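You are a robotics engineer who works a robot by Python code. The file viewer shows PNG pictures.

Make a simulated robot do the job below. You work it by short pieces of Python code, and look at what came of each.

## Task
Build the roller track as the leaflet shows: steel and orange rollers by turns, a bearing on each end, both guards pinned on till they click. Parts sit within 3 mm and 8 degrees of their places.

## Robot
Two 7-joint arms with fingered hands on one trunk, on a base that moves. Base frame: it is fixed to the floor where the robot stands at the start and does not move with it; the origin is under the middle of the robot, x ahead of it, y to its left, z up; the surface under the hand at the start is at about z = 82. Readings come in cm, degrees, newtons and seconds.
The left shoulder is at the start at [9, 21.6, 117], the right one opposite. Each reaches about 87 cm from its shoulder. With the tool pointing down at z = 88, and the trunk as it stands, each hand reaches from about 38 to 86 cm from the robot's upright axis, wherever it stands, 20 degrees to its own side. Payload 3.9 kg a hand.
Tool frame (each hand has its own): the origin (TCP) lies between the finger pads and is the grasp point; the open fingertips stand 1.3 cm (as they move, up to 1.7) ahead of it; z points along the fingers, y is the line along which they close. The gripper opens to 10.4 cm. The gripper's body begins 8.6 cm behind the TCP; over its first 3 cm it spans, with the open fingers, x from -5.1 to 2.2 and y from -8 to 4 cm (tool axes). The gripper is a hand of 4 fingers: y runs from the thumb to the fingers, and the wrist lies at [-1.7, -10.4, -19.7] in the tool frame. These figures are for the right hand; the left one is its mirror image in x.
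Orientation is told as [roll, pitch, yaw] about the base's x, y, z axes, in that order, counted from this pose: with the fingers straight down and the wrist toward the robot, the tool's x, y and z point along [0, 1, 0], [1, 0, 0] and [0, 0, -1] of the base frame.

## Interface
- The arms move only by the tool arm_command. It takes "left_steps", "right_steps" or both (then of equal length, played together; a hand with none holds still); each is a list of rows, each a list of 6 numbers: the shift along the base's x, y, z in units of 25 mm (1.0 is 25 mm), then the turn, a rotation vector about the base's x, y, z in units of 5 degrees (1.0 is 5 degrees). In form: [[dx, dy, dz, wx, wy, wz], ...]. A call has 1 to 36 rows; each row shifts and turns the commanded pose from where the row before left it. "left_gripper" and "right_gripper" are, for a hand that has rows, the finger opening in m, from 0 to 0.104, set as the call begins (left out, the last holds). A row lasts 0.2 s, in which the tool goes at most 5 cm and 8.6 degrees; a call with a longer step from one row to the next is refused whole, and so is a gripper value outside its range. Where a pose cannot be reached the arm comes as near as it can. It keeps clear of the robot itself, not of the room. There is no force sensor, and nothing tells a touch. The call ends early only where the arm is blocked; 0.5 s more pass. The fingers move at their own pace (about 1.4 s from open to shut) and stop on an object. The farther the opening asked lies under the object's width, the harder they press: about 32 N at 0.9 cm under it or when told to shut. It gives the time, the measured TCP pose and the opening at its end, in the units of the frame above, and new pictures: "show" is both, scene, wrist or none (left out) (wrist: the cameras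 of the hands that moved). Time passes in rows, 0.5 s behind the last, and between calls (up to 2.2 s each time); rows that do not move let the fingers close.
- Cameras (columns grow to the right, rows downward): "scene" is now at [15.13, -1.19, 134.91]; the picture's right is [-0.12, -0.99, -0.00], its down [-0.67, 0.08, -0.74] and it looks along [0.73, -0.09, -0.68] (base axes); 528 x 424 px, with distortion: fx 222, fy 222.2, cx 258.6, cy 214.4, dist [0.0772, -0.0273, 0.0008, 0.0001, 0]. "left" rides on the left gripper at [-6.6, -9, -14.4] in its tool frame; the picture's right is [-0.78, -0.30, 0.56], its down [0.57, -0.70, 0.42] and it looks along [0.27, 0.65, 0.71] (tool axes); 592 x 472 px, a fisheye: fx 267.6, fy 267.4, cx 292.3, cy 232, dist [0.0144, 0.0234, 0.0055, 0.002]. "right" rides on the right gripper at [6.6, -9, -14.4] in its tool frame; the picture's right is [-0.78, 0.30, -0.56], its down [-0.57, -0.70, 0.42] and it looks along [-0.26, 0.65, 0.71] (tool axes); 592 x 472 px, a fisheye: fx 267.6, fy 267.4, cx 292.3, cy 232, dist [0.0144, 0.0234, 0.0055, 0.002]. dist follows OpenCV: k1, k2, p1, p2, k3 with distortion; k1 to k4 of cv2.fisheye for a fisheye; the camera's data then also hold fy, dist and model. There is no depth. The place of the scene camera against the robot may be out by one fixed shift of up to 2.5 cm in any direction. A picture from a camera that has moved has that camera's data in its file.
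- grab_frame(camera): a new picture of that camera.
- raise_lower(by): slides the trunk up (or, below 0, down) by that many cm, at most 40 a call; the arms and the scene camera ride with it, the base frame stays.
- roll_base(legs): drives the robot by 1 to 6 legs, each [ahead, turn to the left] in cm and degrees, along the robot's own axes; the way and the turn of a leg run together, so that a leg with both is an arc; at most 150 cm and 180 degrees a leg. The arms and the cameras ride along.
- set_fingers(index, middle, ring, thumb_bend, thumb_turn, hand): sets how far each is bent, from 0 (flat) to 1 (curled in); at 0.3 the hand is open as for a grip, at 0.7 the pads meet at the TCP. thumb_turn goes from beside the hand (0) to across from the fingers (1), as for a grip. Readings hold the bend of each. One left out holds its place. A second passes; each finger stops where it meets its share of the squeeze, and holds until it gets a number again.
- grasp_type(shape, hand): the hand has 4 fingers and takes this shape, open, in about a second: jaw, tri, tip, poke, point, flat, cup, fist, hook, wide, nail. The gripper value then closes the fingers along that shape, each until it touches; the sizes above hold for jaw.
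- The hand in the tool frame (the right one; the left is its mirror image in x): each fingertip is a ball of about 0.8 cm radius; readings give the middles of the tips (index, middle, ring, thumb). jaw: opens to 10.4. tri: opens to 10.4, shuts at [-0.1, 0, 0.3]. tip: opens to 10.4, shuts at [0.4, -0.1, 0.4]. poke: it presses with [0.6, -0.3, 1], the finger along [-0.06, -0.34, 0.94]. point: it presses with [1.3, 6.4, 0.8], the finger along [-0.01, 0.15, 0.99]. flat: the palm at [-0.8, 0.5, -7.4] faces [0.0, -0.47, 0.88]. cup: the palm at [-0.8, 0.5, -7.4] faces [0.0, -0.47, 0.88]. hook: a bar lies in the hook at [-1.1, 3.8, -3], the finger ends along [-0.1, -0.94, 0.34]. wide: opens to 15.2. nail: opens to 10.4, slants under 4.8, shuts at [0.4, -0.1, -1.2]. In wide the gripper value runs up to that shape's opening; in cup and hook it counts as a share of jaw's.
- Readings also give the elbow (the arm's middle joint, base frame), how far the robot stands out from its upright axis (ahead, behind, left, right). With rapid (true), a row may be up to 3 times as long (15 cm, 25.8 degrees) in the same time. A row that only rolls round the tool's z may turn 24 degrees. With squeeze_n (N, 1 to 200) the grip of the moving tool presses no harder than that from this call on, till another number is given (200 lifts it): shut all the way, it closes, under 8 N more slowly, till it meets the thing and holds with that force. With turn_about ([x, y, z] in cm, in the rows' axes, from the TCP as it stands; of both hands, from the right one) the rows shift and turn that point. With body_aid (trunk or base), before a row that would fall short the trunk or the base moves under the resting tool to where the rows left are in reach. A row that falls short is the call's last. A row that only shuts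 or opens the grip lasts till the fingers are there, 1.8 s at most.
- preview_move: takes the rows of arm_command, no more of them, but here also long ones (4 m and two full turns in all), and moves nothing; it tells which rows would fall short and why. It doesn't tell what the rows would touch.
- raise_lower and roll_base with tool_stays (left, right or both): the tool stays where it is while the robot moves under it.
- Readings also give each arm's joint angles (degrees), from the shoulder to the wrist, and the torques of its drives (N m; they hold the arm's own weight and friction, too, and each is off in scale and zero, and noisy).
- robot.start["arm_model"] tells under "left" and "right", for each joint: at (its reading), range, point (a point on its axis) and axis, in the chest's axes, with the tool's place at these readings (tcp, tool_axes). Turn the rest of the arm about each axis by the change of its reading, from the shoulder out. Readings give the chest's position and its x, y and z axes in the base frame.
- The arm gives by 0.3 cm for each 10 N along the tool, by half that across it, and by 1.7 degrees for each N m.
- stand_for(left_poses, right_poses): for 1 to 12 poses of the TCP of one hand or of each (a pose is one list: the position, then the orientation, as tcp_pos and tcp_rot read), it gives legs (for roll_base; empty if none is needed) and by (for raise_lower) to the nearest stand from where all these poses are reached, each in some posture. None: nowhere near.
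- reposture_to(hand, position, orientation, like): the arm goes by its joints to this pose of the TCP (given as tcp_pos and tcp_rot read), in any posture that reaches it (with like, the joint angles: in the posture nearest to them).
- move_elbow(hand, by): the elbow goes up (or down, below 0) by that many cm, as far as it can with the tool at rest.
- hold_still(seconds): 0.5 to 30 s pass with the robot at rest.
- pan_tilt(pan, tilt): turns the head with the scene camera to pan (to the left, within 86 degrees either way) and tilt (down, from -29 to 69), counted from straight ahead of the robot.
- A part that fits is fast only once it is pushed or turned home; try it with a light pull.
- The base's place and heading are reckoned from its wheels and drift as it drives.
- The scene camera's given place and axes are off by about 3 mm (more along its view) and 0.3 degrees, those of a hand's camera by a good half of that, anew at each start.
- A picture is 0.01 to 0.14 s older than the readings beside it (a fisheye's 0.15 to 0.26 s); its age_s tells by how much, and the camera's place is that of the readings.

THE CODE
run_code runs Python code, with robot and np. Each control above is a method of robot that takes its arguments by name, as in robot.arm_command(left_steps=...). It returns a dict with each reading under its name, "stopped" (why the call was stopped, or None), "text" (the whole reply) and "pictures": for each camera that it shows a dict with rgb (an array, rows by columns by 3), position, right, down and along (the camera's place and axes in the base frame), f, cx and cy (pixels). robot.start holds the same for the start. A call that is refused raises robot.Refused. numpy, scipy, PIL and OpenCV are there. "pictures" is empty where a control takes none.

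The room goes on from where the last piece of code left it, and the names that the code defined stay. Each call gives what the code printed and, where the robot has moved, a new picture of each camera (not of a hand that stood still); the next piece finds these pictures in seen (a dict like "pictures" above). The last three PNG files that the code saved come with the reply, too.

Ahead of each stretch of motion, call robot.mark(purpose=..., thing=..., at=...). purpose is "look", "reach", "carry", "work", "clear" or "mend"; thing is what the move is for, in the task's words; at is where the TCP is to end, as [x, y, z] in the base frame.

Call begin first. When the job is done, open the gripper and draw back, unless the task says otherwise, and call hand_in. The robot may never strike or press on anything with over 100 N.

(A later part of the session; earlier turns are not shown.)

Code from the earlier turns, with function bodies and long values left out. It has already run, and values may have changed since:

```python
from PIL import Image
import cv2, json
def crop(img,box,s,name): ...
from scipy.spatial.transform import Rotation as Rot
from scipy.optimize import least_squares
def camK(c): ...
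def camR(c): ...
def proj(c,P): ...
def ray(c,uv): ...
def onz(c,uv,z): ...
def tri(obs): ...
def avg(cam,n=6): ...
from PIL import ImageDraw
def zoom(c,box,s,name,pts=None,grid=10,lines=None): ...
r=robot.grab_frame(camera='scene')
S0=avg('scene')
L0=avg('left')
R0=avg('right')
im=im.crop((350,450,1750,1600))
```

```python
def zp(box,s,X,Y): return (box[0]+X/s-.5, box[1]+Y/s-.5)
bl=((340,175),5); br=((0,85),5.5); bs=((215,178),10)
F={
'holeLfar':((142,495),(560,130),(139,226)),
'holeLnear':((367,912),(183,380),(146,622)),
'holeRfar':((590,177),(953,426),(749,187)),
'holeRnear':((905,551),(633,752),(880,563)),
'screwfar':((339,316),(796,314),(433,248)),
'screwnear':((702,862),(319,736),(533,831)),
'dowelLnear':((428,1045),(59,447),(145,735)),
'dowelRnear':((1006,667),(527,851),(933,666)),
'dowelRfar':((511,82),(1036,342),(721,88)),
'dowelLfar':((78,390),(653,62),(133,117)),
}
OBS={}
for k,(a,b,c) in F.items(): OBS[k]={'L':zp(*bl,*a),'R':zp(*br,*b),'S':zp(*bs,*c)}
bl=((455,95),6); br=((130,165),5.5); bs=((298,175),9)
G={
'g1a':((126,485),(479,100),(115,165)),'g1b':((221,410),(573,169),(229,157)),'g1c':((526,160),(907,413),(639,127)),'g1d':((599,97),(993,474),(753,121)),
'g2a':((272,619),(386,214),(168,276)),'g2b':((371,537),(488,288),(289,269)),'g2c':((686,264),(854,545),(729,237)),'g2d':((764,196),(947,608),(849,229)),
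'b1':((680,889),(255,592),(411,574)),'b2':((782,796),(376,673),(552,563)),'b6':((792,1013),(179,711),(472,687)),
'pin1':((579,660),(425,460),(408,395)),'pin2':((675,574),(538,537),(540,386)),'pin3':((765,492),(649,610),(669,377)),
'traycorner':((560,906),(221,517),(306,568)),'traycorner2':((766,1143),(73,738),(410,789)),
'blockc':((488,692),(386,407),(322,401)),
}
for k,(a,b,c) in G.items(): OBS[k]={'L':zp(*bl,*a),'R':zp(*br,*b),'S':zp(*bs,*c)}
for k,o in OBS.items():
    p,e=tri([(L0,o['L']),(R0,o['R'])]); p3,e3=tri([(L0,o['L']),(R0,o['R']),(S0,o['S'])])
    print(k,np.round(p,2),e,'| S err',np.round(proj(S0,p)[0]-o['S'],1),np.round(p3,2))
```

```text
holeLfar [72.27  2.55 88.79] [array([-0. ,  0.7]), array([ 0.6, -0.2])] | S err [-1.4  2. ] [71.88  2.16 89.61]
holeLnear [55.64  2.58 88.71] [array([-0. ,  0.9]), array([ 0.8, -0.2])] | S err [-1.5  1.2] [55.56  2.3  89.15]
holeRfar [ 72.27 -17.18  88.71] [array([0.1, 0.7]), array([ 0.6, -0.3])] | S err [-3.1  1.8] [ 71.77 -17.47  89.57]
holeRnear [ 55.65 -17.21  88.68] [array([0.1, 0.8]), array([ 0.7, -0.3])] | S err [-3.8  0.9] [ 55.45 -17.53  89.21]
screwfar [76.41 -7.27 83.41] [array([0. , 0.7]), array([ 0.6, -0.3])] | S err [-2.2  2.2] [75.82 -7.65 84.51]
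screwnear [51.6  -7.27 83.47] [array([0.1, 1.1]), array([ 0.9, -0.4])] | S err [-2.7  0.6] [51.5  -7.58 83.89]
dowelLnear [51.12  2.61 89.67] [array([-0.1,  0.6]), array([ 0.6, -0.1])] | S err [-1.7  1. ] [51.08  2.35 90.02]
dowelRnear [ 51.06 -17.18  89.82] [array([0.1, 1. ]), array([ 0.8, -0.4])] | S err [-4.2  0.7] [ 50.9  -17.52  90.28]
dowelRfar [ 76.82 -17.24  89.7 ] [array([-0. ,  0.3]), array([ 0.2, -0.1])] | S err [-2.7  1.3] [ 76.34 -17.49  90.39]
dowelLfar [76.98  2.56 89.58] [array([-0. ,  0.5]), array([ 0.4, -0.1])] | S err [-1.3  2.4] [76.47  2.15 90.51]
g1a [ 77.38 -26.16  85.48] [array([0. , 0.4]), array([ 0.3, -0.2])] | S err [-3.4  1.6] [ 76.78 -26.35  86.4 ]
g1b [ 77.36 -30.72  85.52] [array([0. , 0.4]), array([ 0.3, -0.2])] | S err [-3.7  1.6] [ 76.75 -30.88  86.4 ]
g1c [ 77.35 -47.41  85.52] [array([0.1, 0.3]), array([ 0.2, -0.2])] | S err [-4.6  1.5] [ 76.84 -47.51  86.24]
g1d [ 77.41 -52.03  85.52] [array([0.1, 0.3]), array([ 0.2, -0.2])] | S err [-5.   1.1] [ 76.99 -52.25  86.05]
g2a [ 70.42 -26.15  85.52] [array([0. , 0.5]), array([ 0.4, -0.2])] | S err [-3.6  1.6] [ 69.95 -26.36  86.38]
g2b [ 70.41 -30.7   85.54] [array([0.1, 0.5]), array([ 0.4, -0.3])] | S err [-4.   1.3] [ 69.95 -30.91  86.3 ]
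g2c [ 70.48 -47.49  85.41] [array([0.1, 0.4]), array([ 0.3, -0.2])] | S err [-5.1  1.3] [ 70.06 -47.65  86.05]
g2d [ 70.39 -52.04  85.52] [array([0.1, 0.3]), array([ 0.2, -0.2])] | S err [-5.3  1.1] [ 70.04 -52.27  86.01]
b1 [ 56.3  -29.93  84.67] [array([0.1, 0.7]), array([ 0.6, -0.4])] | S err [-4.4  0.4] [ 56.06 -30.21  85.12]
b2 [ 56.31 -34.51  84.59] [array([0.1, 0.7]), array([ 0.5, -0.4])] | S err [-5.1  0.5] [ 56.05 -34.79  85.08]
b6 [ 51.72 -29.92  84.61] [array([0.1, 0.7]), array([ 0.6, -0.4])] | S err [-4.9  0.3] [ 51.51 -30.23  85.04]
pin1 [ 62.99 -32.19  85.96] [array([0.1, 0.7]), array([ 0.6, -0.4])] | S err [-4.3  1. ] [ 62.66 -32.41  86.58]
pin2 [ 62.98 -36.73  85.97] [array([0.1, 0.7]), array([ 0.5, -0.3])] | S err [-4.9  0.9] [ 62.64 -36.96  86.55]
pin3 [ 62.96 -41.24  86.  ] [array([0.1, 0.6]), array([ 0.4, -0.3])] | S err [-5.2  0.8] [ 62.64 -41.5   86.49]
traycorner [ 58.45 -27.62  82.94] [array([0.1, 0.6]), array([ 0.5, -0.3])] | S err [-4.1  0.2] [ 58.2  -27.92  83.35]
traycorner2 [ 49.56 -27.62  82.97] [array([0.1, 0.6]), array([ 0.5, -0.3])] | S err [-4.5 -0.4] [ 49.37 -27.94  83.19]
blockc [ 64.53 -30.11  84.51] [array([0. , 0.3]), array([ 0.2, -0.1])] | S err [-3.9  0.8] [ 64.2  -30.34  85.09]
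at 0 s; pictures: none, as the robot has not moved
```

```python
def adj(c,p):
    c2=dict(c); R=camR(c); R2=Rot.from_rotvec(np.radians(p[3:6])).as_matrix()@R
    c2['position']=c['position']+np.array(p[:3])@R
    c2['right'],c2['down'],c2['along']=R2; return c2
keys=list(OBS)
X0=np.array([tri([(L0,OBS[k]['L']),(R0,OBS[k]['R'])])[0] for k in keys])
def res(v):
    pl,pr,ps=v[:6],v[6:12],v[12:18]; X=v[18:].reshape(-1,3); r=[]
    for c,p,n in((L0,pl,'L'),(R0,pr,'R'),(S0,ps,'S')):
        r.append(((proj(adj(c,p),X)-np.array([OBS[k][n] for k in keys]))/0.25).ravel())
    r+= [pl[:3]/.15,pl[3:]/.17,pr[:3]/.15,pr[3:]/.17,ps[:3]/1.5,ps[3:]/.3]
    return np.concatenate(r)
s=least_squares(res,np.r_[np.zeros(18),X0.ravel()],loss='soft_l1')
v=s.x; print(np.round(v[:18].reshape(3,6),2)); PT={k:x for k,x in zip(keys,v[18:].reshape(-1,3))}
for k in keys: print(k,np.round(PT[k],2))
cal={'left':v[:6],'right':v[6:12],'scene':v[12:18]}
La,Ra,Sa=adj(L0,cal['left']),adj(R0,cal['right']),adj(S0,cal['scene'])
bs=((90,192),9); bl=((245,280),6)
RT=[((892,627),(740,718)),((917,472),(668,544)),((935,338),(601,380)),((955,220),(534,229)),((966,119),(472,86))]
LT=[((54,709),(166,919)),((140,543),(124,769)),((213,398),(83,624)),((275,267),(46,483))]
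for a,b in RT+LT:
    p,e=tri([(Sa,zp(*bs,*a)),(La,zp(*bl,*b))]); print(np.round(p,2),e)
print(np.round(onz(Sa,[zp(*bs,805,632),zp(*bs,105,706)],85),2))
```

```text
[[-0.02  0.09 -0.09 -0.03  0.01 -0.04]
 [ 0.05 -0.03  0.11  0.01 -0.01 -0.07]
 [-0.78  0.28  1.79  0.17 -0.07  0.37]]
holeLfar [72.32  2.55 88.74]
holeLnear [55.66  2.58 88.72]
holeRfar [ 72.27 -17.23  88.71]
holeRnear [ 55.64 -17.23  88.71]
screwfar [76.4  -7.32 83.49]
screwnear [51.62 -7.29 83.54]
dowelLnear [51.14  2.6  89.71]
dowelRnear [ 51.06 -17.2   89.86]
dowelRfar [ 76.88 -17.27  89.59]
dowelLfar [77.04  2.57 89.54]
g1a [ 77.36 -26.19  85.51]
g1b [ 77.31 -30.75  85.56]
g1c [ 77.25 -47.38  85.63]
g1d [ 77.33 -52.03  85.58]
g2a [ 70.38 -26.18  85.59]
g2b [ 70.37 -30.73  85.59]
g2c [ 70.37 -47.43  85.55]
g2d [ 70.29 -51.97  85.64]
b1 [ 56.28 -29.93  84.71]
b2 [ 56.27 -34.49  84.68]
b6 [ 51.71 -29.91  84.7 ]
pin1 [ 62.95 -32.18  86.03]
pin2 [ 62.93 -36.72  86.04]
pin3 [ 62.91 -41.23  86.07]
traycorner [ 58.43 -27.64  82.94]
traycorner2 [ 49.55 -27.61  82.96]
blockc [ 64.49 -30.11  84.54]
[52.93 13.41 84.81] [array([ 0., -0.]), array([0., 0.])]
[58.7  13.32 84.84] [array([ 0.1, -0. ]), array([-0.,  0.])]
[64.37 13.27 84.9 ] [array([0.3, 0.1]), array([-0.4,  0.2])]
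[69.92 13.17 85.12] [array([0.1, 0. ]), array([-0.1,  0. ])]
[75.81 13.32 84.81] [array([0.2, 0. ]), array([-0.3,  0.1])]
[53.12 35.62 84.67] [array([-0. , -0.1]), array([0.2, 0. ])]
[58.8  35.56 84.67] [array([-0. , -0.1]), array([0.1, 0.1])]
[64.5  35.52 84.74] [array([-0.1, -0.1]), array([0.2, 0. ])]
[70.25 35.44 84.91] [array([ 0.1, -0. ]), array([-0.1,  0.1])]
[[52.9  15.78 85.  ]
 [52.77 34.06 85.  ]]
at 0 s; pictures: none, as the robot has not moved
```

```python
def rect(c,o,u,v,nu,nv,res=0.02):
    # plane image: column j -> o+u*j*res ; row i -> o+v*i*res
    J,I=np.meshgrid(np.arange(int(nu/res)),np.arange(int(nv/res)))
    P=np.array(o,float)+J.reshape(-1,1)*res*np.array(u,float)+I.reshape(-1,1)*res*np.array(v,float)
    uv=proj(c,P).astype(np.float32)
    return cv2.remap(c['rgb'],uv[:,0].reshape(J.shape),uv[:,1].reshape(J.shape),cv2.INTER_CUBIC)
def top(c,x0,x1,y0,y1,z,res=0.025,name=None,step=1,pts=None):
    im=Image.fromarray(rect(c,(x1,y1,z),(0,-1,0),(-1,0,0),y1-y0,x1-x0,res)); d=ImageDraw.Draw(im)
    for x in np.arange(np.ceil(x0),x1,step):
        Y=(x1-x)/res; d.line([(0,Y),(8,Y)],fill=(255,0,255)); d.text((10,Y-5),'%g'%x,fill=(255,0,255))
    for y in np.arange(np.ceil(y0),y1,step):
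        X=(y1-y)/res; d.line([(X,0),(X,8)],fill=(255,0,255)); d.text((X-8,10),'%g'%y,fill=(255,0,255))
    if pts is not None:
        for p in pts:
            X=(y1-p[1])/res;Y=(x1-p[0])/res; d.line([(X-6,Y),(X+6,Y)],fill=(255,0,0)); d.line([(X,Y-6),(X,Y+6)],fill=(255,0,0))
    if name: im.save(name)
    return im
def hcat(ims,name):
    W=sum(i.width for i in ims);H=max(i.height for i in ims);o=Image.new('RGB',(W,H));x=0
    for i in ims:o.paste(i,(x,0));x+=i.width
    o.save(name)
def vcat(ims,name):
    W=max(i.width for i in ims);H=sum(i.height for i in ims);o=Image.new('RGB',(W,H));y=0
    for i in ims:o.paste(i,(0,y));y+=i.height
    o.save(name)
hcat([top(La,49,79,-1,6,88.72),top(La,49,79,-21,-14,88.72),top(Ra,49,79,-1,6,88.72),top(Ra,49,79,-21,-14,88.72)],'a.png')
top(La,49,79,11,38,84.8,name='b.png');top(Sa,49,79,11,38,84.8,name='c.png')
```

```text
at 0 s; pictures: a.png, b.png, c.png
```

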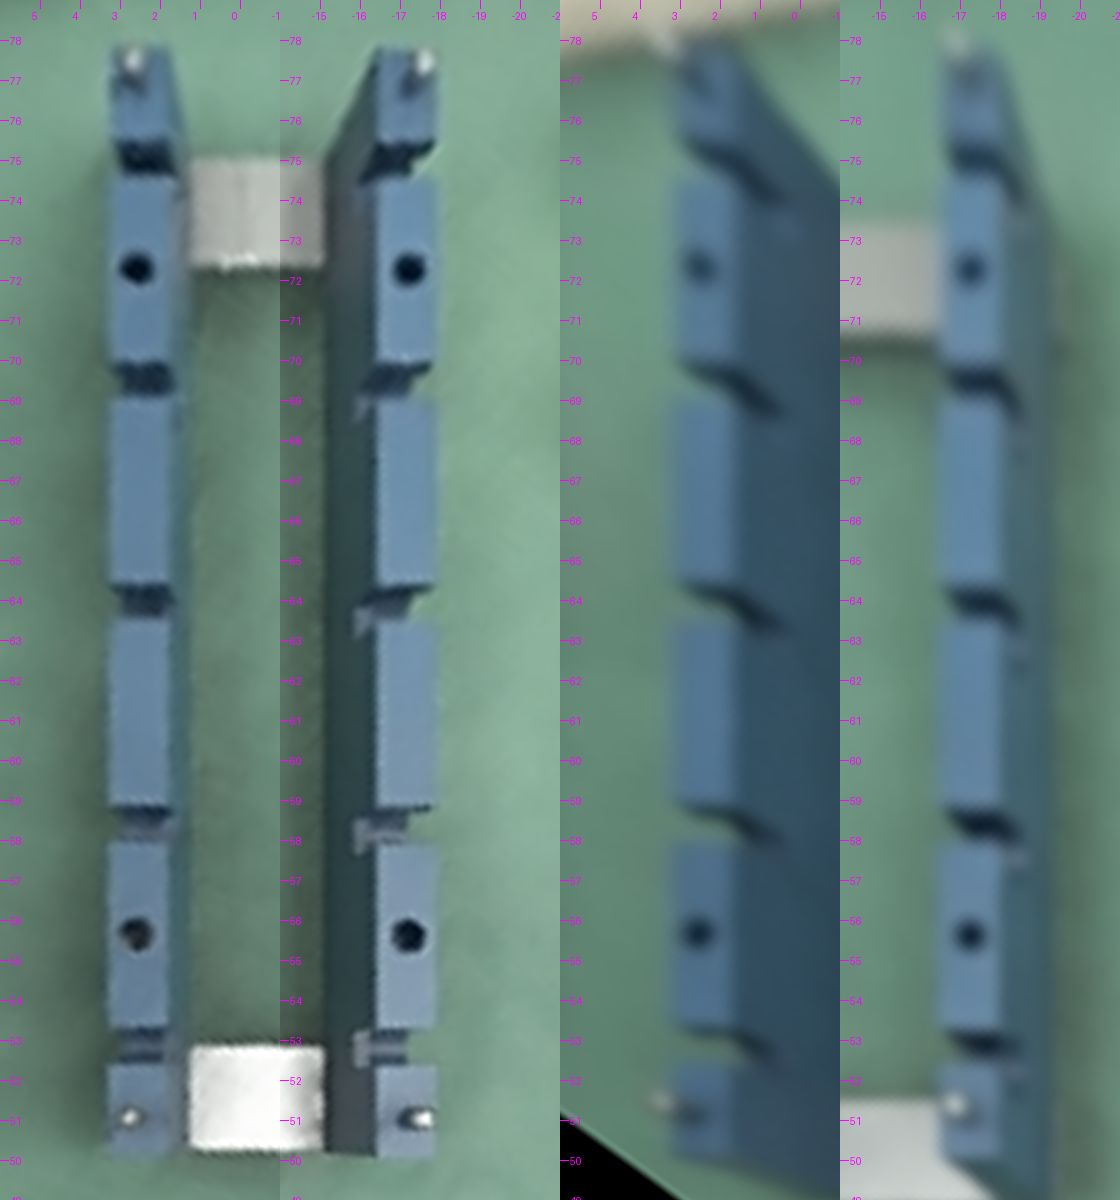

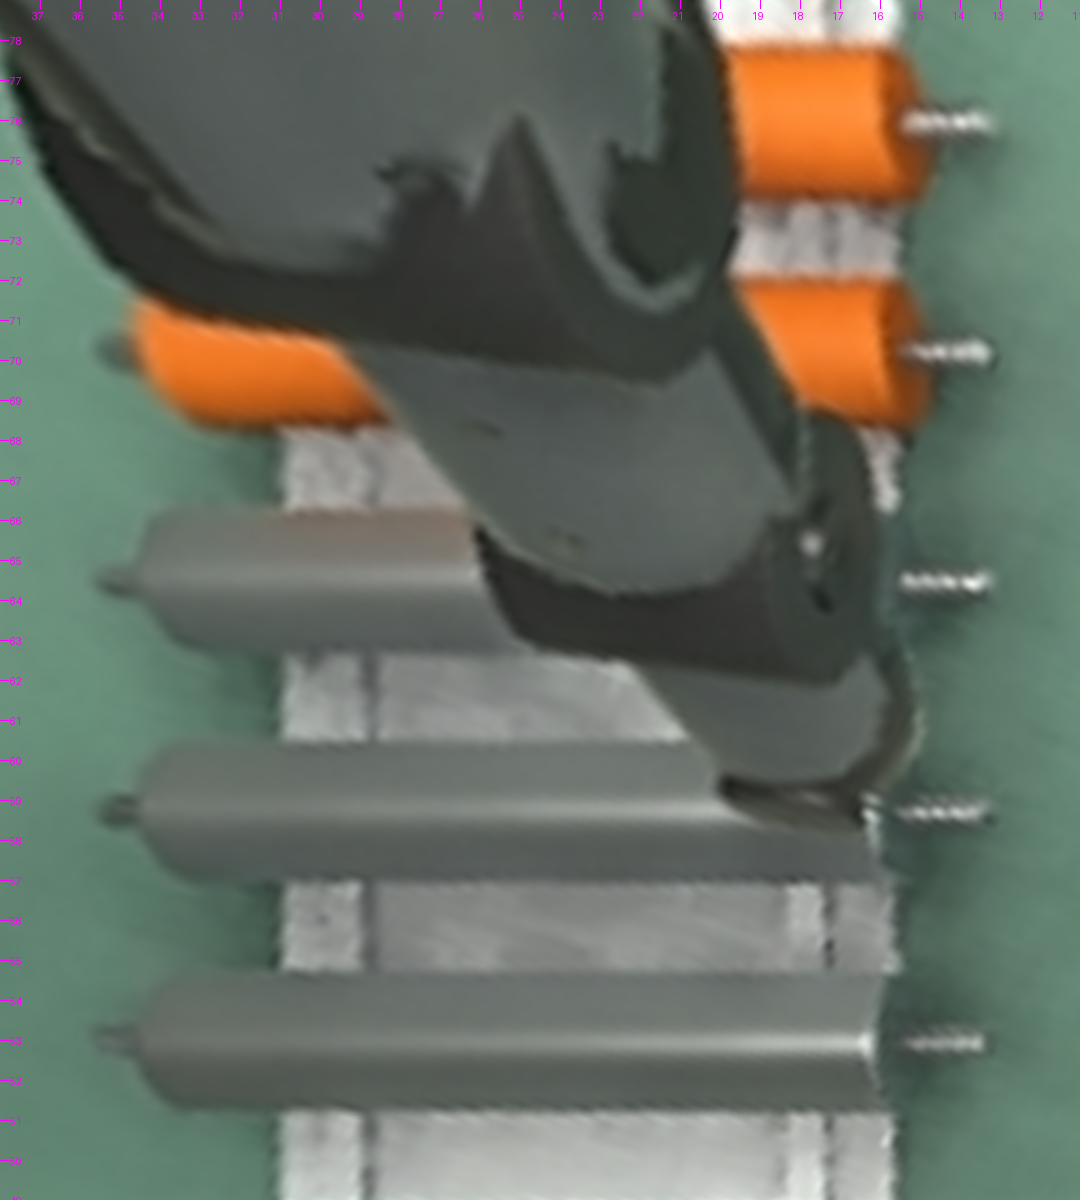

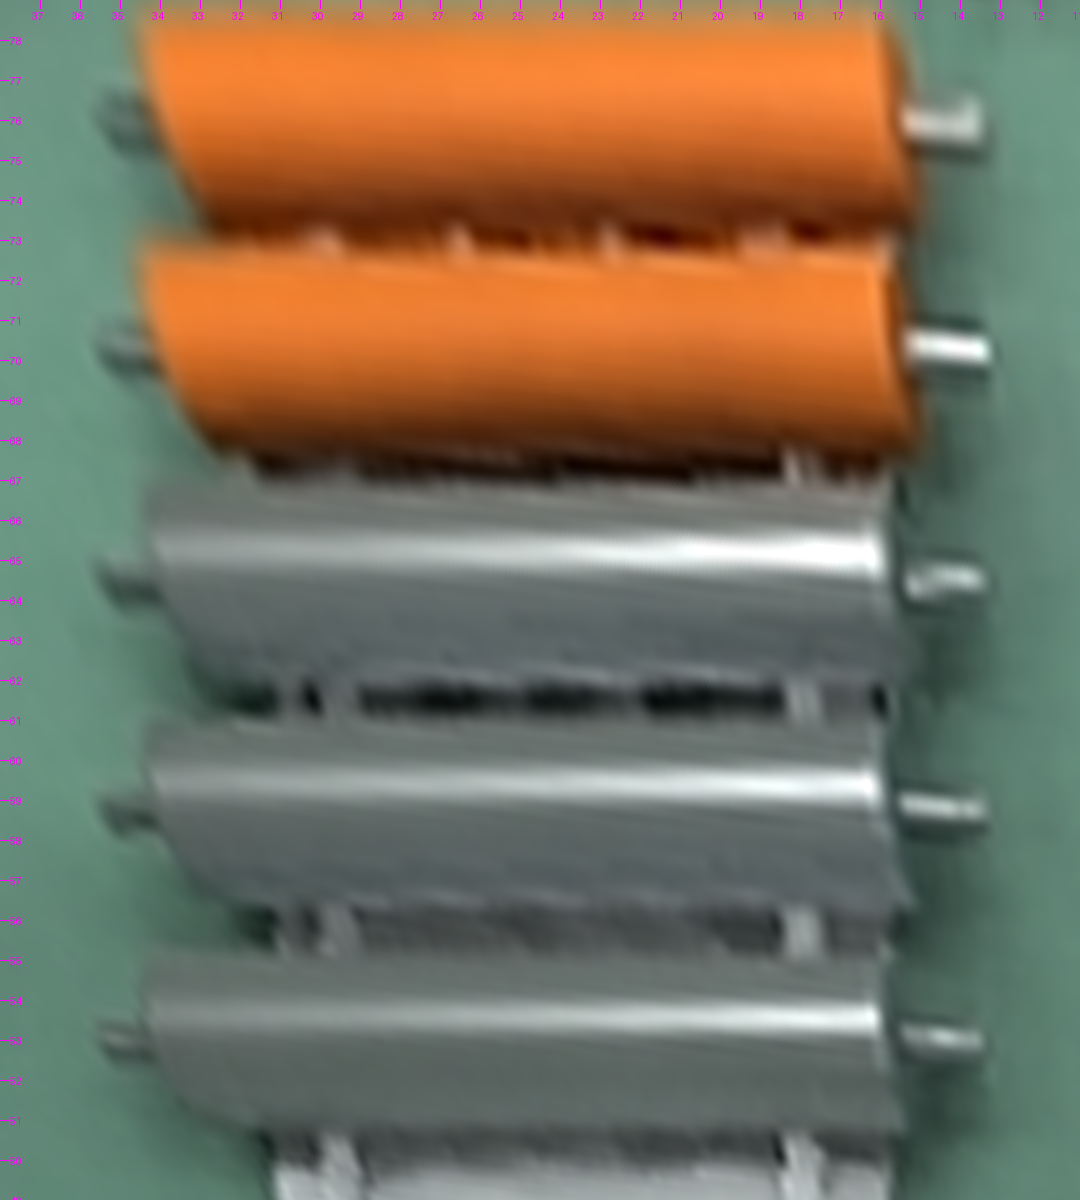

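```python
AM=robot.start['arm_model']
RB=np.array([[0,1,0],[1,0,0],[0,0,-1.]]).T   # columns tool axes
def Rtool(rpy): return Rot.from_euler('xyz',rpy,degrees=True).as_matrix()@RB
def rpy_of(R): return Rot.from_matrix(R@RB.T).as_euler('xyz',degrees=True)
def fk(h,q,chest=(0.06,-0.08,114.69),yaw=0,allp=False):
    m=AM[h]; R=np.eye(3); t=np.zeros(3); pts=[]
    for i in range(7):
        a=np.array(m['axis'][i]);a=a/np.linalg.norm(a); p=np.array(m['point'][i])
        pts.append(R@p+t)
        Ri=Rot.from_rotvec(a*np.radians(q[i]-m['at'][i])).as_matrix()
        t=t+R@(p-Ri@p); R=R@Ri
    C=Rot.from_euler('z',yaw,degrees=True).as_matrix()
    P=C@(R@np.array(m['tcp'])+t)+chest; Rt=C@R@np.array(m['tool_axes']).T
    if allp: return P,Rt,np.array(pts)@C.T+chest
    return P,Rt
def ik(h,P,R,q0,chest=(0.06,-0.08,114.69),yaw=0,w=0.002):
    rg=np.array(AM[h]['range']); q0=np.clip(q0,rg[:,0]+3.1,rg[:,1]-3.1)
    def f(q):
        p,r=fk(h,q,chest,yaw)
        return np.r_[p-P,np.degrees(Rot.from_matrix(r@R.T).as_rotvec())*.3,w*(q-q0)]
    s=least_squares(f,q0,bounds=(rg[:,0]+3,rg[:,1]-3),max_nfev=60)
    return s.x,np.linalg.norm(s.fun[:6])
qL=np.array(robot.start['left_joint angles']);qR=np.array(robot.start['right_joint angles'])
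def ikm(h,P,rpy,n=8,**k):
    rg=np.array(AM[h]['range']); rs=np.random.RandomState(0); out=[]
    for i in range(n):
        q0=(qL if h=='left' else qR) if i==0 else rs.uniform(rg[:,0],rg[:,1])*.7+.3*rg.mean(1)
        q,e=ik(h,np.array(P,float),Rtool(rpy),q0,**k); out.append((round(e,2),np.round(q).astype(int).tolist(),np.round(fk(h,q,allp=True,**k)[2][3]).tolist()))
    return out
for h,P,rpy in [('left',(75.8,24.4,85.5),(0,0,0)),('left',(75,-7.3,88),(0,0,0)),('left',(53,-7.3,88),(0,0,0)),
  ('left',(56,-34.5,85),(45,0,-90)),('left',(52,-39,85),(45,0,-90)),('left',(52,-39,85),(45,0,-45)),('left',(75,4.5,87.5),(-45,0,0)),('left',(53,4.5,87.5),(-45,0,0)),
  ('right',(56,-48,85),(-45,0,0)),('right',(56,-48,85),(-45,0,45)),('right',(75,-19,87.5),(45,0,0)),('right',(53,-19,87.5),(45,0,0)),
  ('right',(77,-39,87),(0,0,0)),('right',(64,-17,90),(0,0,-90)),('right',(64,3,90),(0,0,90))]:
    o=ikm(h,P,rpy,5); print(h,P,rpy); print('   first',o[0]); print('   best ',min(o[1:]))
print(tri([(Sa,(191.5,197.5)),(La,(306.5,278))]),tri([(Sa,(296.5,180)),(La,(434,153.5))]),tri([(Sa,(289.5,98)),(La,(349.5,51))]))
```

```text
left (75.8, 24.4, 85.5) (0, 0, 0)
   first (np.float64(0.0), [67, 49, -65, 50, -107, 47, -162], [33.0, 37.0, 111.0])
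   best  (np.float64(0.0), [46, 27, -23, 66, 27, -67, 23], [31.0, 31.0, 99.0])
left (75, -7.3, 88) (0, 0, 0)
   first (np.float64(0.01), [86, 6, -68, 21, -120, 54, -141], [37.0, 14.0, 113.0])
   best  (np.float64(0.01), [71, -16, -4, 28, -14, -63, 38], [33.0, 8.0, 107.0])
left (53, -7.3, 88) (0, 0, 0)
   first (np.float64(0.0), [81, 33, -76, 95, -131, 79, -97], [37.0, 28.0, 114.0])
   best  (np.float64(0.0), [54, 23, -66, 108, 22, -95, 82], [33.0, 27.0, 100.0])
left (56, -34.5, 85) (45, 0, -90)
   first (np.float64(0.21), [113, -18, -126, 41, -93, 13, -169], [30.0, 1.0, 119.0])
   best  (np.float64(0.01), [61, -16, -45, 48, -161, 41, 142], [30.0, 8.0, 102.0])
left (52, -39, 85) (45, 0, -90)
   first (np.float64(0.75), [104, -20, -105, 38, -117, 24, -169], [30.0, 1.0, 116.0])
   best  (np.float64(0.01), [86, -19, -77, 36, -137, 33, 169], [31.0, 3.0, 110.0])
left (52, -39, 85) (45, 0, -45)
   first (np.float64(6.62), [89, -20, -76, 44, -154, 60, -147], [30.0, 3.0, 111.0])
   best  (np.float64(6.24), [94, -20, -102, 54, 37, -59, 58], [30.0, 2.0, 112.0])
left (75, 4.5, 87.5) (-45, 0, 0)
   first (np.float64(0.0), [52, 32, -41, 48, -86, 37, -169], [33.0, 32.0, 102.0])
   best  (np.float64(0.0), [43, 10, -9, 68, 44, -57, 29], [30.0, 24.0, 96.0])
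left (53, 4.5, 87.5) (-45, 0, 0)
   first (np.float64(0.0), [44, 70, -59, 110, -117, 23, -108], [23.0, 46.0, 109.0])
   best  (np.float64(0.0), [16, 51, -39, 125, 34, -43, 77], [17.0, 43.0, 97.0])
right (56, -48, 85) (-45, 0, 0)
   first (np.float64(0.0), [8, 62, -26, 107, 2, -72, 27], [13.0, -47.0, 101.0])
   best  (np.float64(0.01), [15, -8, 40, 111, 161, 61, 123], [17.0, -20.0, 87.0])
right (56, -48, 85) (-45, 0, 45)
   first (np.float64(0.0), [-13, 58, 1, 113, 39, -37, -37], [5.0, -47.0, 99.0])
   best  (np.float64(0.01), [-11, 58, 11, 95, -112, 36, 110], [5.0, -47.0, 100.0])
right (75, -19, 87.5) (45, 0, 0)
   first (np.float64(0.0), [41, 22, -2, 65, 59, -62, 16], [30.0, -30.0, 97.0])
   best  (np.float64(0.0), [43, 13, 12, 63, 47, -69, 10], [30.0, -27.0, 97.0])
right (53, -19, 87.5) (45, 0, 0)
   first (np.float64(0.0), [-1, 24, 2, 123, 55, -70, 31], [9.0, -34.0, 88.0])
   best  (np.float64(0.0), [7, 71, -24, 103, -76, 29, -165], [12.0, -49.0, 105.0])
right (77, -39, 87) (0, 0, 0)
   first (np.float64(0.0), [52, 37, -20, 51, 42, -61, 5], [32.0, -35.0, 104.0])
   best  (np.float64(0.0), [52, 28, -3, 48, 28, -64, -2], [33.0, -32.0, 103.0])
right (64, -17, 90) (0, 0, -90)
   first (np.float64(0.0), [53, -16, 11, 58, -52, -112, 92], [30.0, -11.0, 99.0])
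   best  (np.float64(0.0), [53, -17, 13, 58, -54, -111, 91], [30.0, -11.0, 99.0])
right (64, 3, 90) (0, 0, 90)
   first (np.float64(0.0), [58, 12, -25, 67, 66, -87, -48], [34.0, -22.0, 102.0])
   best  (np.float64(0.0), [75, 28, -68, 45, -64, 67, 111], [37.0, -27.0, 111.0])
(array([82.55012236, 16.17022212, 82.842767  ]), [array([0.1, 0. ]), array([-0.1,  0. ])]) (array([ 90.35244407, -24.87476928,  82.40917564]), [array([ 0.3, -0.1]), array([-0.4,  0.4])]) (array([104.41336881, -21.91767227, 108.64607209]), [array([-0.4,  0.3]), array([ 0.4, -0.7])])
at 0 s; pictures: none, as the robot has not moved
```

```python
def sf(**k):
    r=robot.stand_for(**k); print(r['text'][:400] if isinstance(r,dict) else r); print('--')
sf(left_poses=[[75.8,24.4,85.5,0,0,0],[75,-7.3,88,0,0,0],[53,-7.3,88,0,0,0],[75,-7.3,95,0,0,0]])
for yaw in (-90,-120,-135):
    sf(left_poses=[[56.3,-30,85,45,0,yaw],[51.7,-30,85,45,0,yaw],[56.3,-34.5,85,45,0,yaw],[52.5,-35,85,45,0,yaw],[56.3,-39,85,45,0,yaw]])
sf(left_poses=[[75,4.5,87.5,-45,0,0],[53,4.5,87.5,-45,0,0]],right_poses=[[75,-19,87.5,45,0,0],[53,-19,87.5,45,0,0],[77,-39,87,0,0,0],[64,-17,90,0,0,-90],[64,3,90,0,0,90],[72.3,2.6,91,0,0,45]])
for P,rpy in [((56.3,-39,85),(45,0,-120)),((56.3,-39,85),(45,0,-135)),((52.5,-35,85),(45,0,-120))]:
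    q,e=ik('left',np.array(P),Rtool(rpy),np.array([61,-10,-45,48,19,-41,-38.])); print(np.round(q),round(e,2),np.round(fk('left',q,allp=True)[2][[3,5]]))
```

```text
legs: [[15.0, 0.0]]
by: 0.0
--
legs: [[0.0, -45.0], [10.61, 0.0], [0.0, 45.0]]
by: -10.0
--
legs: [[0.0, -45.0], [10.61, 0.0], [0.0, 45.0]]
by: -10.0
--
legs: [[0.0, -26.6], [16.77, 0.0], [0.0, 26.6]]
by: 0.0
--
legs: [[15.0, 0.0]]
by: 0.0
--
[ 74. -20. -61.  38.  72. -31. -76.] 0.01 [[ 30.   4. 106.]
 [ 51. -24. 100.]]
[  82.  -20.  -63.   27.  108.  -38. -112.] 1.11 [[ 30.   3. 109.]
 [ 53. -22. 100.]]
[ 53. -11. -57.  67.  44. -43. -65.] 0.0 [[ 29.  11.  98.]
 [ 47. -20. 100.]]
at 0 s; pictures: scene
```

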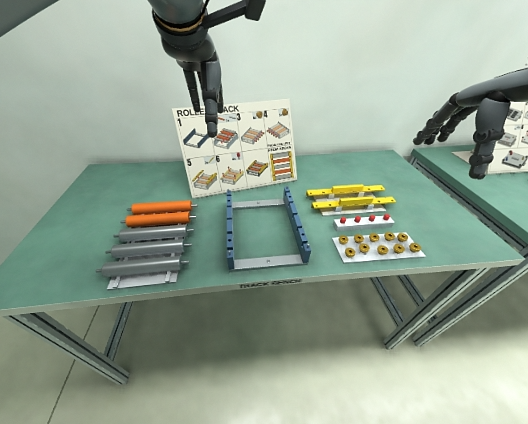

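```python
ST={'left':(np.array(robot.start['left_tcp_pos']),Rtool(robot.start['left_tcp_rot'])),'right':(np.array(robot.start['right_tcp_pos']),Rtool(robot.start['right_tcp_rot']))}
def longrows(h,wps):
    p,R=ST[h]; rows=[]
    for P,rpy in wps:
        R2=Rtool(rpy) if np.shape(rpy)==(3,) else rpy
        rows.append(list((np.array(P)-p)/2.5)+list(np.degrees(Rot.from_matrix(R2@R.T).as_rotvec())/5)); p=np.array(P,float);R=R2
    return [[float(x) for x in r] for r in rows]
def pv(h,wps):
    r=robot.preview_move(**{h+'_steps':longrows(h,wps)}); print(h,wps[-1],'->',r['text'][:600]); return r
for wps in ([((75.8,24.4,85.5),(0,0,0))],[((75,-7.3,88),(0,0,0))],[((75,-7.3,95),(0,0,0))],[((53,-7.3,88),(0,0,0))],[((56.3,-39,85),(45,0,-120))],[((52.5,-35,85),(45,0,-120))],[((75,4.5,87.5),(-45,0,0))]):
    r=pv('left',wps)
print(r.keys())
for wps in ([((75,-19,87.5),(45,0,0))],[((53,-19,87.5),(45,0,0))],[((77,-39,87),(0,0,0))],[((64,-17,90),(0,0,-90))],[((64,3,90),(0,0,90))],[((72.3,2.6,92),(0,0,45))],[((52,-48,85),(-45,0,30))]):
    r=pv('right',wps)
```

```text
left ((75.8, 24.4, 85.5), (0, 0, 0)) -> every row is in reach
left fingertips at the last pose, as now bent (base frame): [[81.7, 23.2, 85.2], [81.8, 25.5, 85.1], [81.8, 27.9, 85.5], [69.8, 24.4, 85.4]]
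left ((75, -7.3, 88), (0, 0, 0)) -> every row is in reach
left fingertips at the last pose, as now bent (base frame): [[80.9, -8.5, 87.7], [81.0, -6.2, 87.6], [81.0, -3.8, 88.0], [69.0, -7.3, 87.9]]
left ((75, -7.3, 95), (0, 0, 0)) -> every row is in reach
left fingertips at the last pose, as now bent (base frame): [[80.9, -8.5, 94.7], [81.0, -6.2, 94.6], [81.0, -3.8, 95.0], [69.0, -7.3, 94.9]]
left ((53, -7.3, 88), (0, 0, 0)) -> every row is in reach
left fingertips at the last pose, as now bent (base frame): [[58.9, -8.5, 87.7], [59.0, -6.2, 87.6], [59.0, -3.8, 88.0], [47.0, -7.3, 87.9]]
left ((56.3, -39, 85), (45, 0, -120)) -> left hand would fall short: row 1 (row 1: joint 7 at its end (1 is at the shoulder); short by 15.6 cm and 36.0 degrees; the last pose is in reach with the trunk moved by -5.0 cm; with body_aid the robot looks for a place from which the rows are in reach)
left fingertips at the last pose, as now bent (base frame): [[52.8, -43.8, 83.9], [54.2, -44.7, 85.5], [55.4, -45.4, 87.4], [59.3, -33.8, 84.9]]
left ((52.5, -35, 85), (45, 0, -120)) -> left hand would fall short: row 1 (row 1: the arm would meet the robot's body; short by 8.2 cm and 20.0 degrees; another posture of the arm reaches the last pose; with body_aid the robot looks for a place from which the rows are in reach)
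left fingertips at the last pose, as now bent (base frame): [[49.0, -39.8, 83.9], [50.4, -40.7, 85.5], [51.6, -41.4, 87.4], [55.5, -29.8, 84.9]]
left ((75, 4.5, 87.5), (-45, 0, 0)) -> every row is in reach
left fingertips at the last pose, as now bent (base frame): [[80.9, 3.5, 88.1], [81.0, 5.0, 86.4], [81.0, 7.0, 85.0], [69.0, 4.5, 87.4]]
dict_keys(['stopped', 'text', 'every row is in reach', 'left fingertips at the last pose, as now bent (base frame)', 'pictures'])
right ((75, -19, 87.5), (45, 0, 0)) -> every row is in reach
right fingertips at the last pose, as now bent (base frame): [[80.8, -17.9, 88.2], [80.9, -19.4, 86.5], [80.8, -21.4, 85.1], [68.9, -18.9, 87.5]]
right ((53, -19, 87.5), (45, 0, 0)) -> every row is in reach
right fingertips at the last pose, as now bent (base frame): [[58.8, -17.9, 88.2], [58.9, -19.4, 86.5], [58.8, -21.4, 85.1], [46.9, -18.9, 87.5]]
right ((77, -39, 87), (0, 0, 0)) -> every row is in reach
right fingertips at the last pose, as now bent (base frame): [[82.8, -37.7, 86.8], [82.9, -40.0, 86.7], [82.8, -42.4, 87.1], [70.9, -38.9, 87.0]]
right ((64, -17, 90), (0, 0, -90)) -> every row is in reach
right fingertips at the last pose, as now bent (base frame): [[65.1, -22.8, 89.8], [62.8, -22.9, 89.7], [60.4, -22.8, 90.1], [63.9, -10.9, 90.0]]
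right ((64, 3, 90), (0, 0, 90)) -> every row is in reach
right fingertips at the last pose, as now bent (base frame): [[62.7, 9.0, 89.8], [65.0, 9.1, 89.7], [67.4, 9.0, 90.1], [63.9, -2.9, 90.0]]
right ((72.3, 2.6, 92), (0, 0, 45)) -> every row is in reach
right fingertips at the last pose, as now bent (base frame): [[75.6, 7.7, 91.8], [77.3, 6.1, 91.7], [78.9, 4.4, 92.1], [68.0, -1.6, 92.0]]
right ((52, -48, 85), (-45, 0, 30)) -> every row is in reach
right fingertips at the last pose, as now bent (base frame): [[56.7, -44.4, 84.0], [57.7, -45.8, 85.6], [58.3, -47.1, 87.6], [46.8, -51.0, 85.0]]
at 0 s; pictures: scene
```

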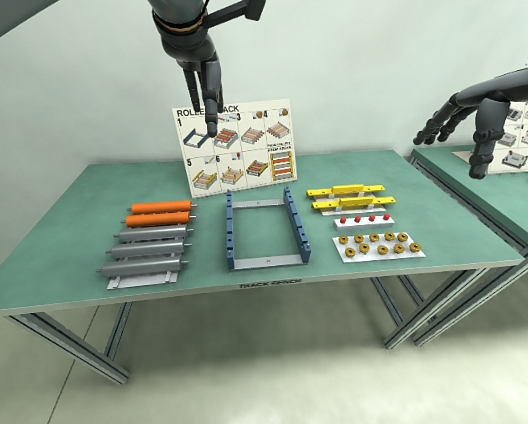

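```python
from scipy.spatial.transform import Slerp
LAST=dict(robot.start); LOG=[]
def meas(h,r=None):
    r=r or LAST; return np.array(r[h+'_tcp_pos'],float),Rtool(r[h+'_tcp_rot'])
def upd(r):
    for k,v in r.items():
        if k not in('pictures',): LAST[k]=v
    return r
def asR(x): return Rtool(x) if np.shape(x)==(3,) else np.array(x)
def path(p0,R0,wps,v=3.5,w=7.0,rnd=2.5,acc=2.0,vend=None):
    Ps=[np.array(p0,float)]+[np.array(a[0],float) for a in wps]; Rs=[R0]+[asR(a[1]) for a in wps]
    vs=[(a[2] if len(a)>2 else v) for a in wps]
    n=len(wps); sl=Slerp(np.arange(n+1),Rot.from_matrix(np.array(Rs)))
    u=np.linspace(0,n,200*n+1); P=np.stack([np.interp(u,np.arange(n+1),[p[k] for p in Ps]) for k in range(3)],1)
    for i in range(1,n):
        la=np.linalg.norm(Ps[i]-Ps[i-1]);lb=np.linalg.norm(Ps[i+1]-Ps[i])
        if la<1e-3 or lb<1e-3: continue
        r=min(rnd,.45*la,.45*lb); ua=i-r/la; ub=i+r/lb
        A=Ps[i]+(Ps[i-1]-Ps[i])*r/la; B=Ps[i]+(Ps[i+1]-Ps[i])*r/lb
        m=(u>=ua)&(u<=ub); t=np.where(u[m]<i,.5*(u[m]-ua)/(i-ua),.5+.5*(u[m]-i)/(ub-i))[:,None]
        P[m]=(1-t)**2*A+2*t*(1-t)*Ps[i]+t**2*B
    Rr=sl(u); dp=np.linalg.norm(np.diff(P,axis=0),axis=1); da=np.degrees((Rr[1:]*Rr[:-1].inv()).magnitude())
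    vv=np.array(vs)[np.minimum((u[:-1]+1e-9).astype(int),n-1)]
    ds=np.maximum(dp,da*v/w)+1e-9; vl=ds/np.maximum(np.maximum(dp/vv,da/w),1e-9)
    a=v/acc; sp=np.r_[0,np.minimum(vl[:-1],vl[1:]),0]
    for i in range(1,len(sp)): sp[i]=min(sp[i],np.sqrt(sp[i-1]**2+2*a*ds[i-1]))
    for i in range(len(sp)-2,-1,-1): sp[i]=min(sp[i],np.sqrt(sp[i+1]**2+2*a*ds[i]))
    T=np.r_[0,np.cumsum(2*ds/(sp[:-1]+sp[1:]+1e-12))]
    N=max(1,int(np.ceil(T[-1]-.05))); uu=np.interp(np.linspace(0,T[-1],N+1),T,u); uu[-1]=n
    Pk=np.stack([np.interp(uu,u,P[:,k]) for k in range(3)],1); Rk=sl(uu)
    rows=np.c_[np.diff(Pk,axis=0)/2.5,np.degrees((Rk[1:]*Rk[:-1].inv()).as_rotvec())/5]
    return rows,Ps[-1],Rs[-1]
def rep(h):
    p,R=meas(h); pc,Rc=ST[h]
    print(h,'t',LAST['time'],'tcp',p,LAST[h+'_tcp_rot'],'err',np.round(p-pc,2),np.round(np.degrees(Rot.from_matrix(R@Rc.T).as_rotvec()),2),'w',LAST[h+'_gripper_width'],'stopped',LAST['stopped'])
def move(h,wps,grip=None,pad=0,pre=0,dry=False,quiet=False,kw={},**k):
    rows,p,R=path(*ST[h],wps,**k) if wps else (np.zeros((0,6)),*ST[h])
    rows=[[0.]*6]*pre+[[float(x) for x in r] for r in rows]+[[0.]*6]*pad
    if dry:
        print(len(rows),'rows',robot.preview_move(**{h+'_steps':rows[:36]})['text']); return
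    for i in range(0,len(rows),36):
        a={h+'_steps':rows[i:i+36]}; a.update(kw)
        if grip is not None and i==0: a[h+'_gripper']=grip/100
        r=upd(robot.arm_command(**a)); LOG.append(r)
        if r['stopped']: break
    ST[h]=(p,R)
    if r['stopped']:
        print('STOPPED',r['text']); ST[h]=meas(h); raise RuntimeError('stopped')
    if not quiet: rep(h)
    return r
qg,e=ik('left',np.array([53,24.45,97]),Rtool((0,0,0)),np.array([20,50,-20,110,30,-85,40.])); print(np.round(qg),e,np.round(fk('left',qg,allp=True)[2][3]))
for t in np.linspace(0,1,9):
    p,R,pts=fk('left',qL+(qg-qL)*t,allp=True); print(np.round(p),np.round(rpy_of(R)),np.round(pts[3]))
```

```text
[ 19.  50. -12. 132.  38. -95.  42.] 0.0002835361559156308 [18. 43. 98.]
[ 61.   3. 118.] [-0. -0. -0.] [ 34.  33. 127.]
[ 56.  -9. 119.] [-41.  10.  -4.] [ 35.  34. 122.]
[ 52. -13. 128.] [-86.  28. -15.] [ 34.  36. 118.]
[ 53. -10. 137.] [-145.   39.  -45.] [ 33.  37. 114.]
[ 59.   0. 140.] [158.  24. -76.] [ 32.  39. 110.]
[ 66.  11. 134.] [117.  -6. -81.] [ 29.  40. 106.]
[ 68.  19. 122.] [ 73. -29. -61.] [ 26.  41. 103.]
[ 63.  23. 108.] [ 25. -26. -25.] [ 23.  42. 100.]
[53. 24. 97.] [ 0. -0.  0.] [18. 43. 98.]
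at 0 s; pictures: none, as the robot has not moved
```

```python
robot.mark(purpose='reach',thing='steel roller',at=[53.0,24.45,85.4])
r=upd(robot.grasp_type(shape='tri',hand='left')); print(r['left_fingertips'],r['left_bend'])
try:
    r=upd(robot.reposture_to(hand='left',position=[53,24.45,98],orientation=[0,0,0],like=[19,50,-12,130,38,-95,42])); print(r['text'])
    ST['left']=(np.array([53,24.45,98.]),Rtool((0,0,0)))
except robot.Refused as e: print('refused',e)
```

```text
[[-1.23, 5.84, 0.25], [1.13, 5.98, 0.44], [3.08, -0.76, -4.85], [0.03, -5.95, 0.08]] [0.3, 0.3, 0.92, 0.3, 0.98]
time: 5.2
left_tcp_pos: [52.94, 24.47, 98.05]
left_tcp_rot: [-0.2, 0.0, 0.1]
left_gripper_width: 10.35
left_shape: tri
left_bend: [0.3, 0.3, 0.95, 0.3, 0.98]
left_fingertips: [[-1.23, 5.84, 0.25], [1.13, 5.98, 0.44], [2.99, -0.71, -5.4], [0.03, -5.95, 0.08]]
left_joint angles: [19.9, 49.1, -11.1, 131.8, 38.4, -96.4, 42.0]
left_joint torques: [11.06, 4.93, 7.12, 5.95, -1.35, 0.6, 0.07]
left_elbow: [18.92, 43.09, 97.86]
right_tcp_pos: [48.29, -36.82, 114.57]
right_tcp_rot: [0.0, 0.0, 0.0]
right_gripper_width: 10.37
right_shape: jaw
right_bend: [0.3, 0.3, 0.3, 0.3, 0.98]
right_fingertips: [[1.21, 5.89, 0.28], [-1.04, 5.97, 0.41], [-3.54, 6.03, 0.05], [0.02, -6.09, 0.1]]
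right_joint angles: [27.5, 61.2, 19.4, 125.9, 66.9, -113.2, 30.7]
right_joint torques: [10.71, 9.26, 7.26, 0.02, -1.01, 0.54, 0.14]
right_elbow: [19.59, -46.93, 105.5]
trunk travel left (down, up): [-60.0, 34.0]
robot x, y, heading: [0.37, -0.06, 0.0]
stands out: [60.7, 23.5, 50.9, 55.0]
chest position: [0.05, -0.07, 114.65]
chest axes: [[1.0, 0.0, -0.0001], [0.0, 1.0, 0.0], [0.0001, 0.0, 1.0]]
head pan, tilt: [-6.7, 42.5]
at 5 s; pictures: scene, left
```

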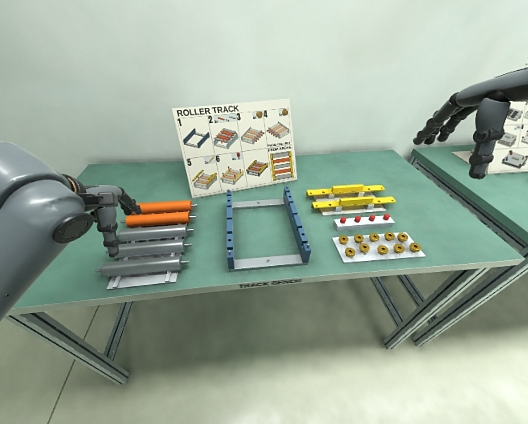

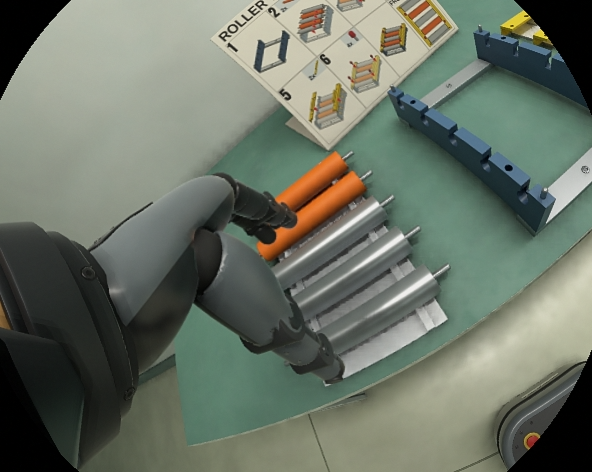

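```python
L1=avg('left',4); L1a=adj(L1,cal['left'])
zoom(L1,(380,15,592,245),5,'a.png')
zoom(L1,(300,135,470,345),5.5,'b.png',pts=proj(L1a,[[x,13.35,84.8] for x in (53,58.72,64.42,70.1,75.8)]))
def side(c,x0,x1,z0,z1,y,res=0.02,name=None,pts=None):
    im=Image.fromarray(rect(c,(x0,y,z1),(1,0,0),(0,0,-1),x1-x0,z1-z0,res)); d=ImageDraw.Draw(im)
    for x in np.arange(np.ceil(x0),x1,1):
        X=(x-x0)/res; d.line([(X,0),(X,8)],fill=(255,0,255)); d.text((X-8,10),'%g'%x,fill=(255,0,255))
    for z in np.arange(np.ceil(z0),z1,1):
        Y=(z1-z)/res; d.line([(0,Y),(8,Y)],fill=(255,0,255)); d.text((10,Y-5),'%g'%z,fill=(255,0,255))
    if pts is not None:
        for p in pts:
            X=(p[0]-x0)/res;Y=(z1-p[2])/res; d.line([(X-6,Y),(X+6,Y)],fill=(255,0,0)); d.line([(X,Y-6),(X,Y+6)],fill=(255,0,0))
    if name: im.save(name)
    return im
def gam(c,g=0.6):
    c=dict(c); c['rgb']=(255*(c['rgb']/255.)**g).astype(np.uint8); return c
side(gam(L1a),49,79,81.5,91,3.32,name='c.png')
```

```text
at 5 s; pictures: a.png, b.png, c.png
```

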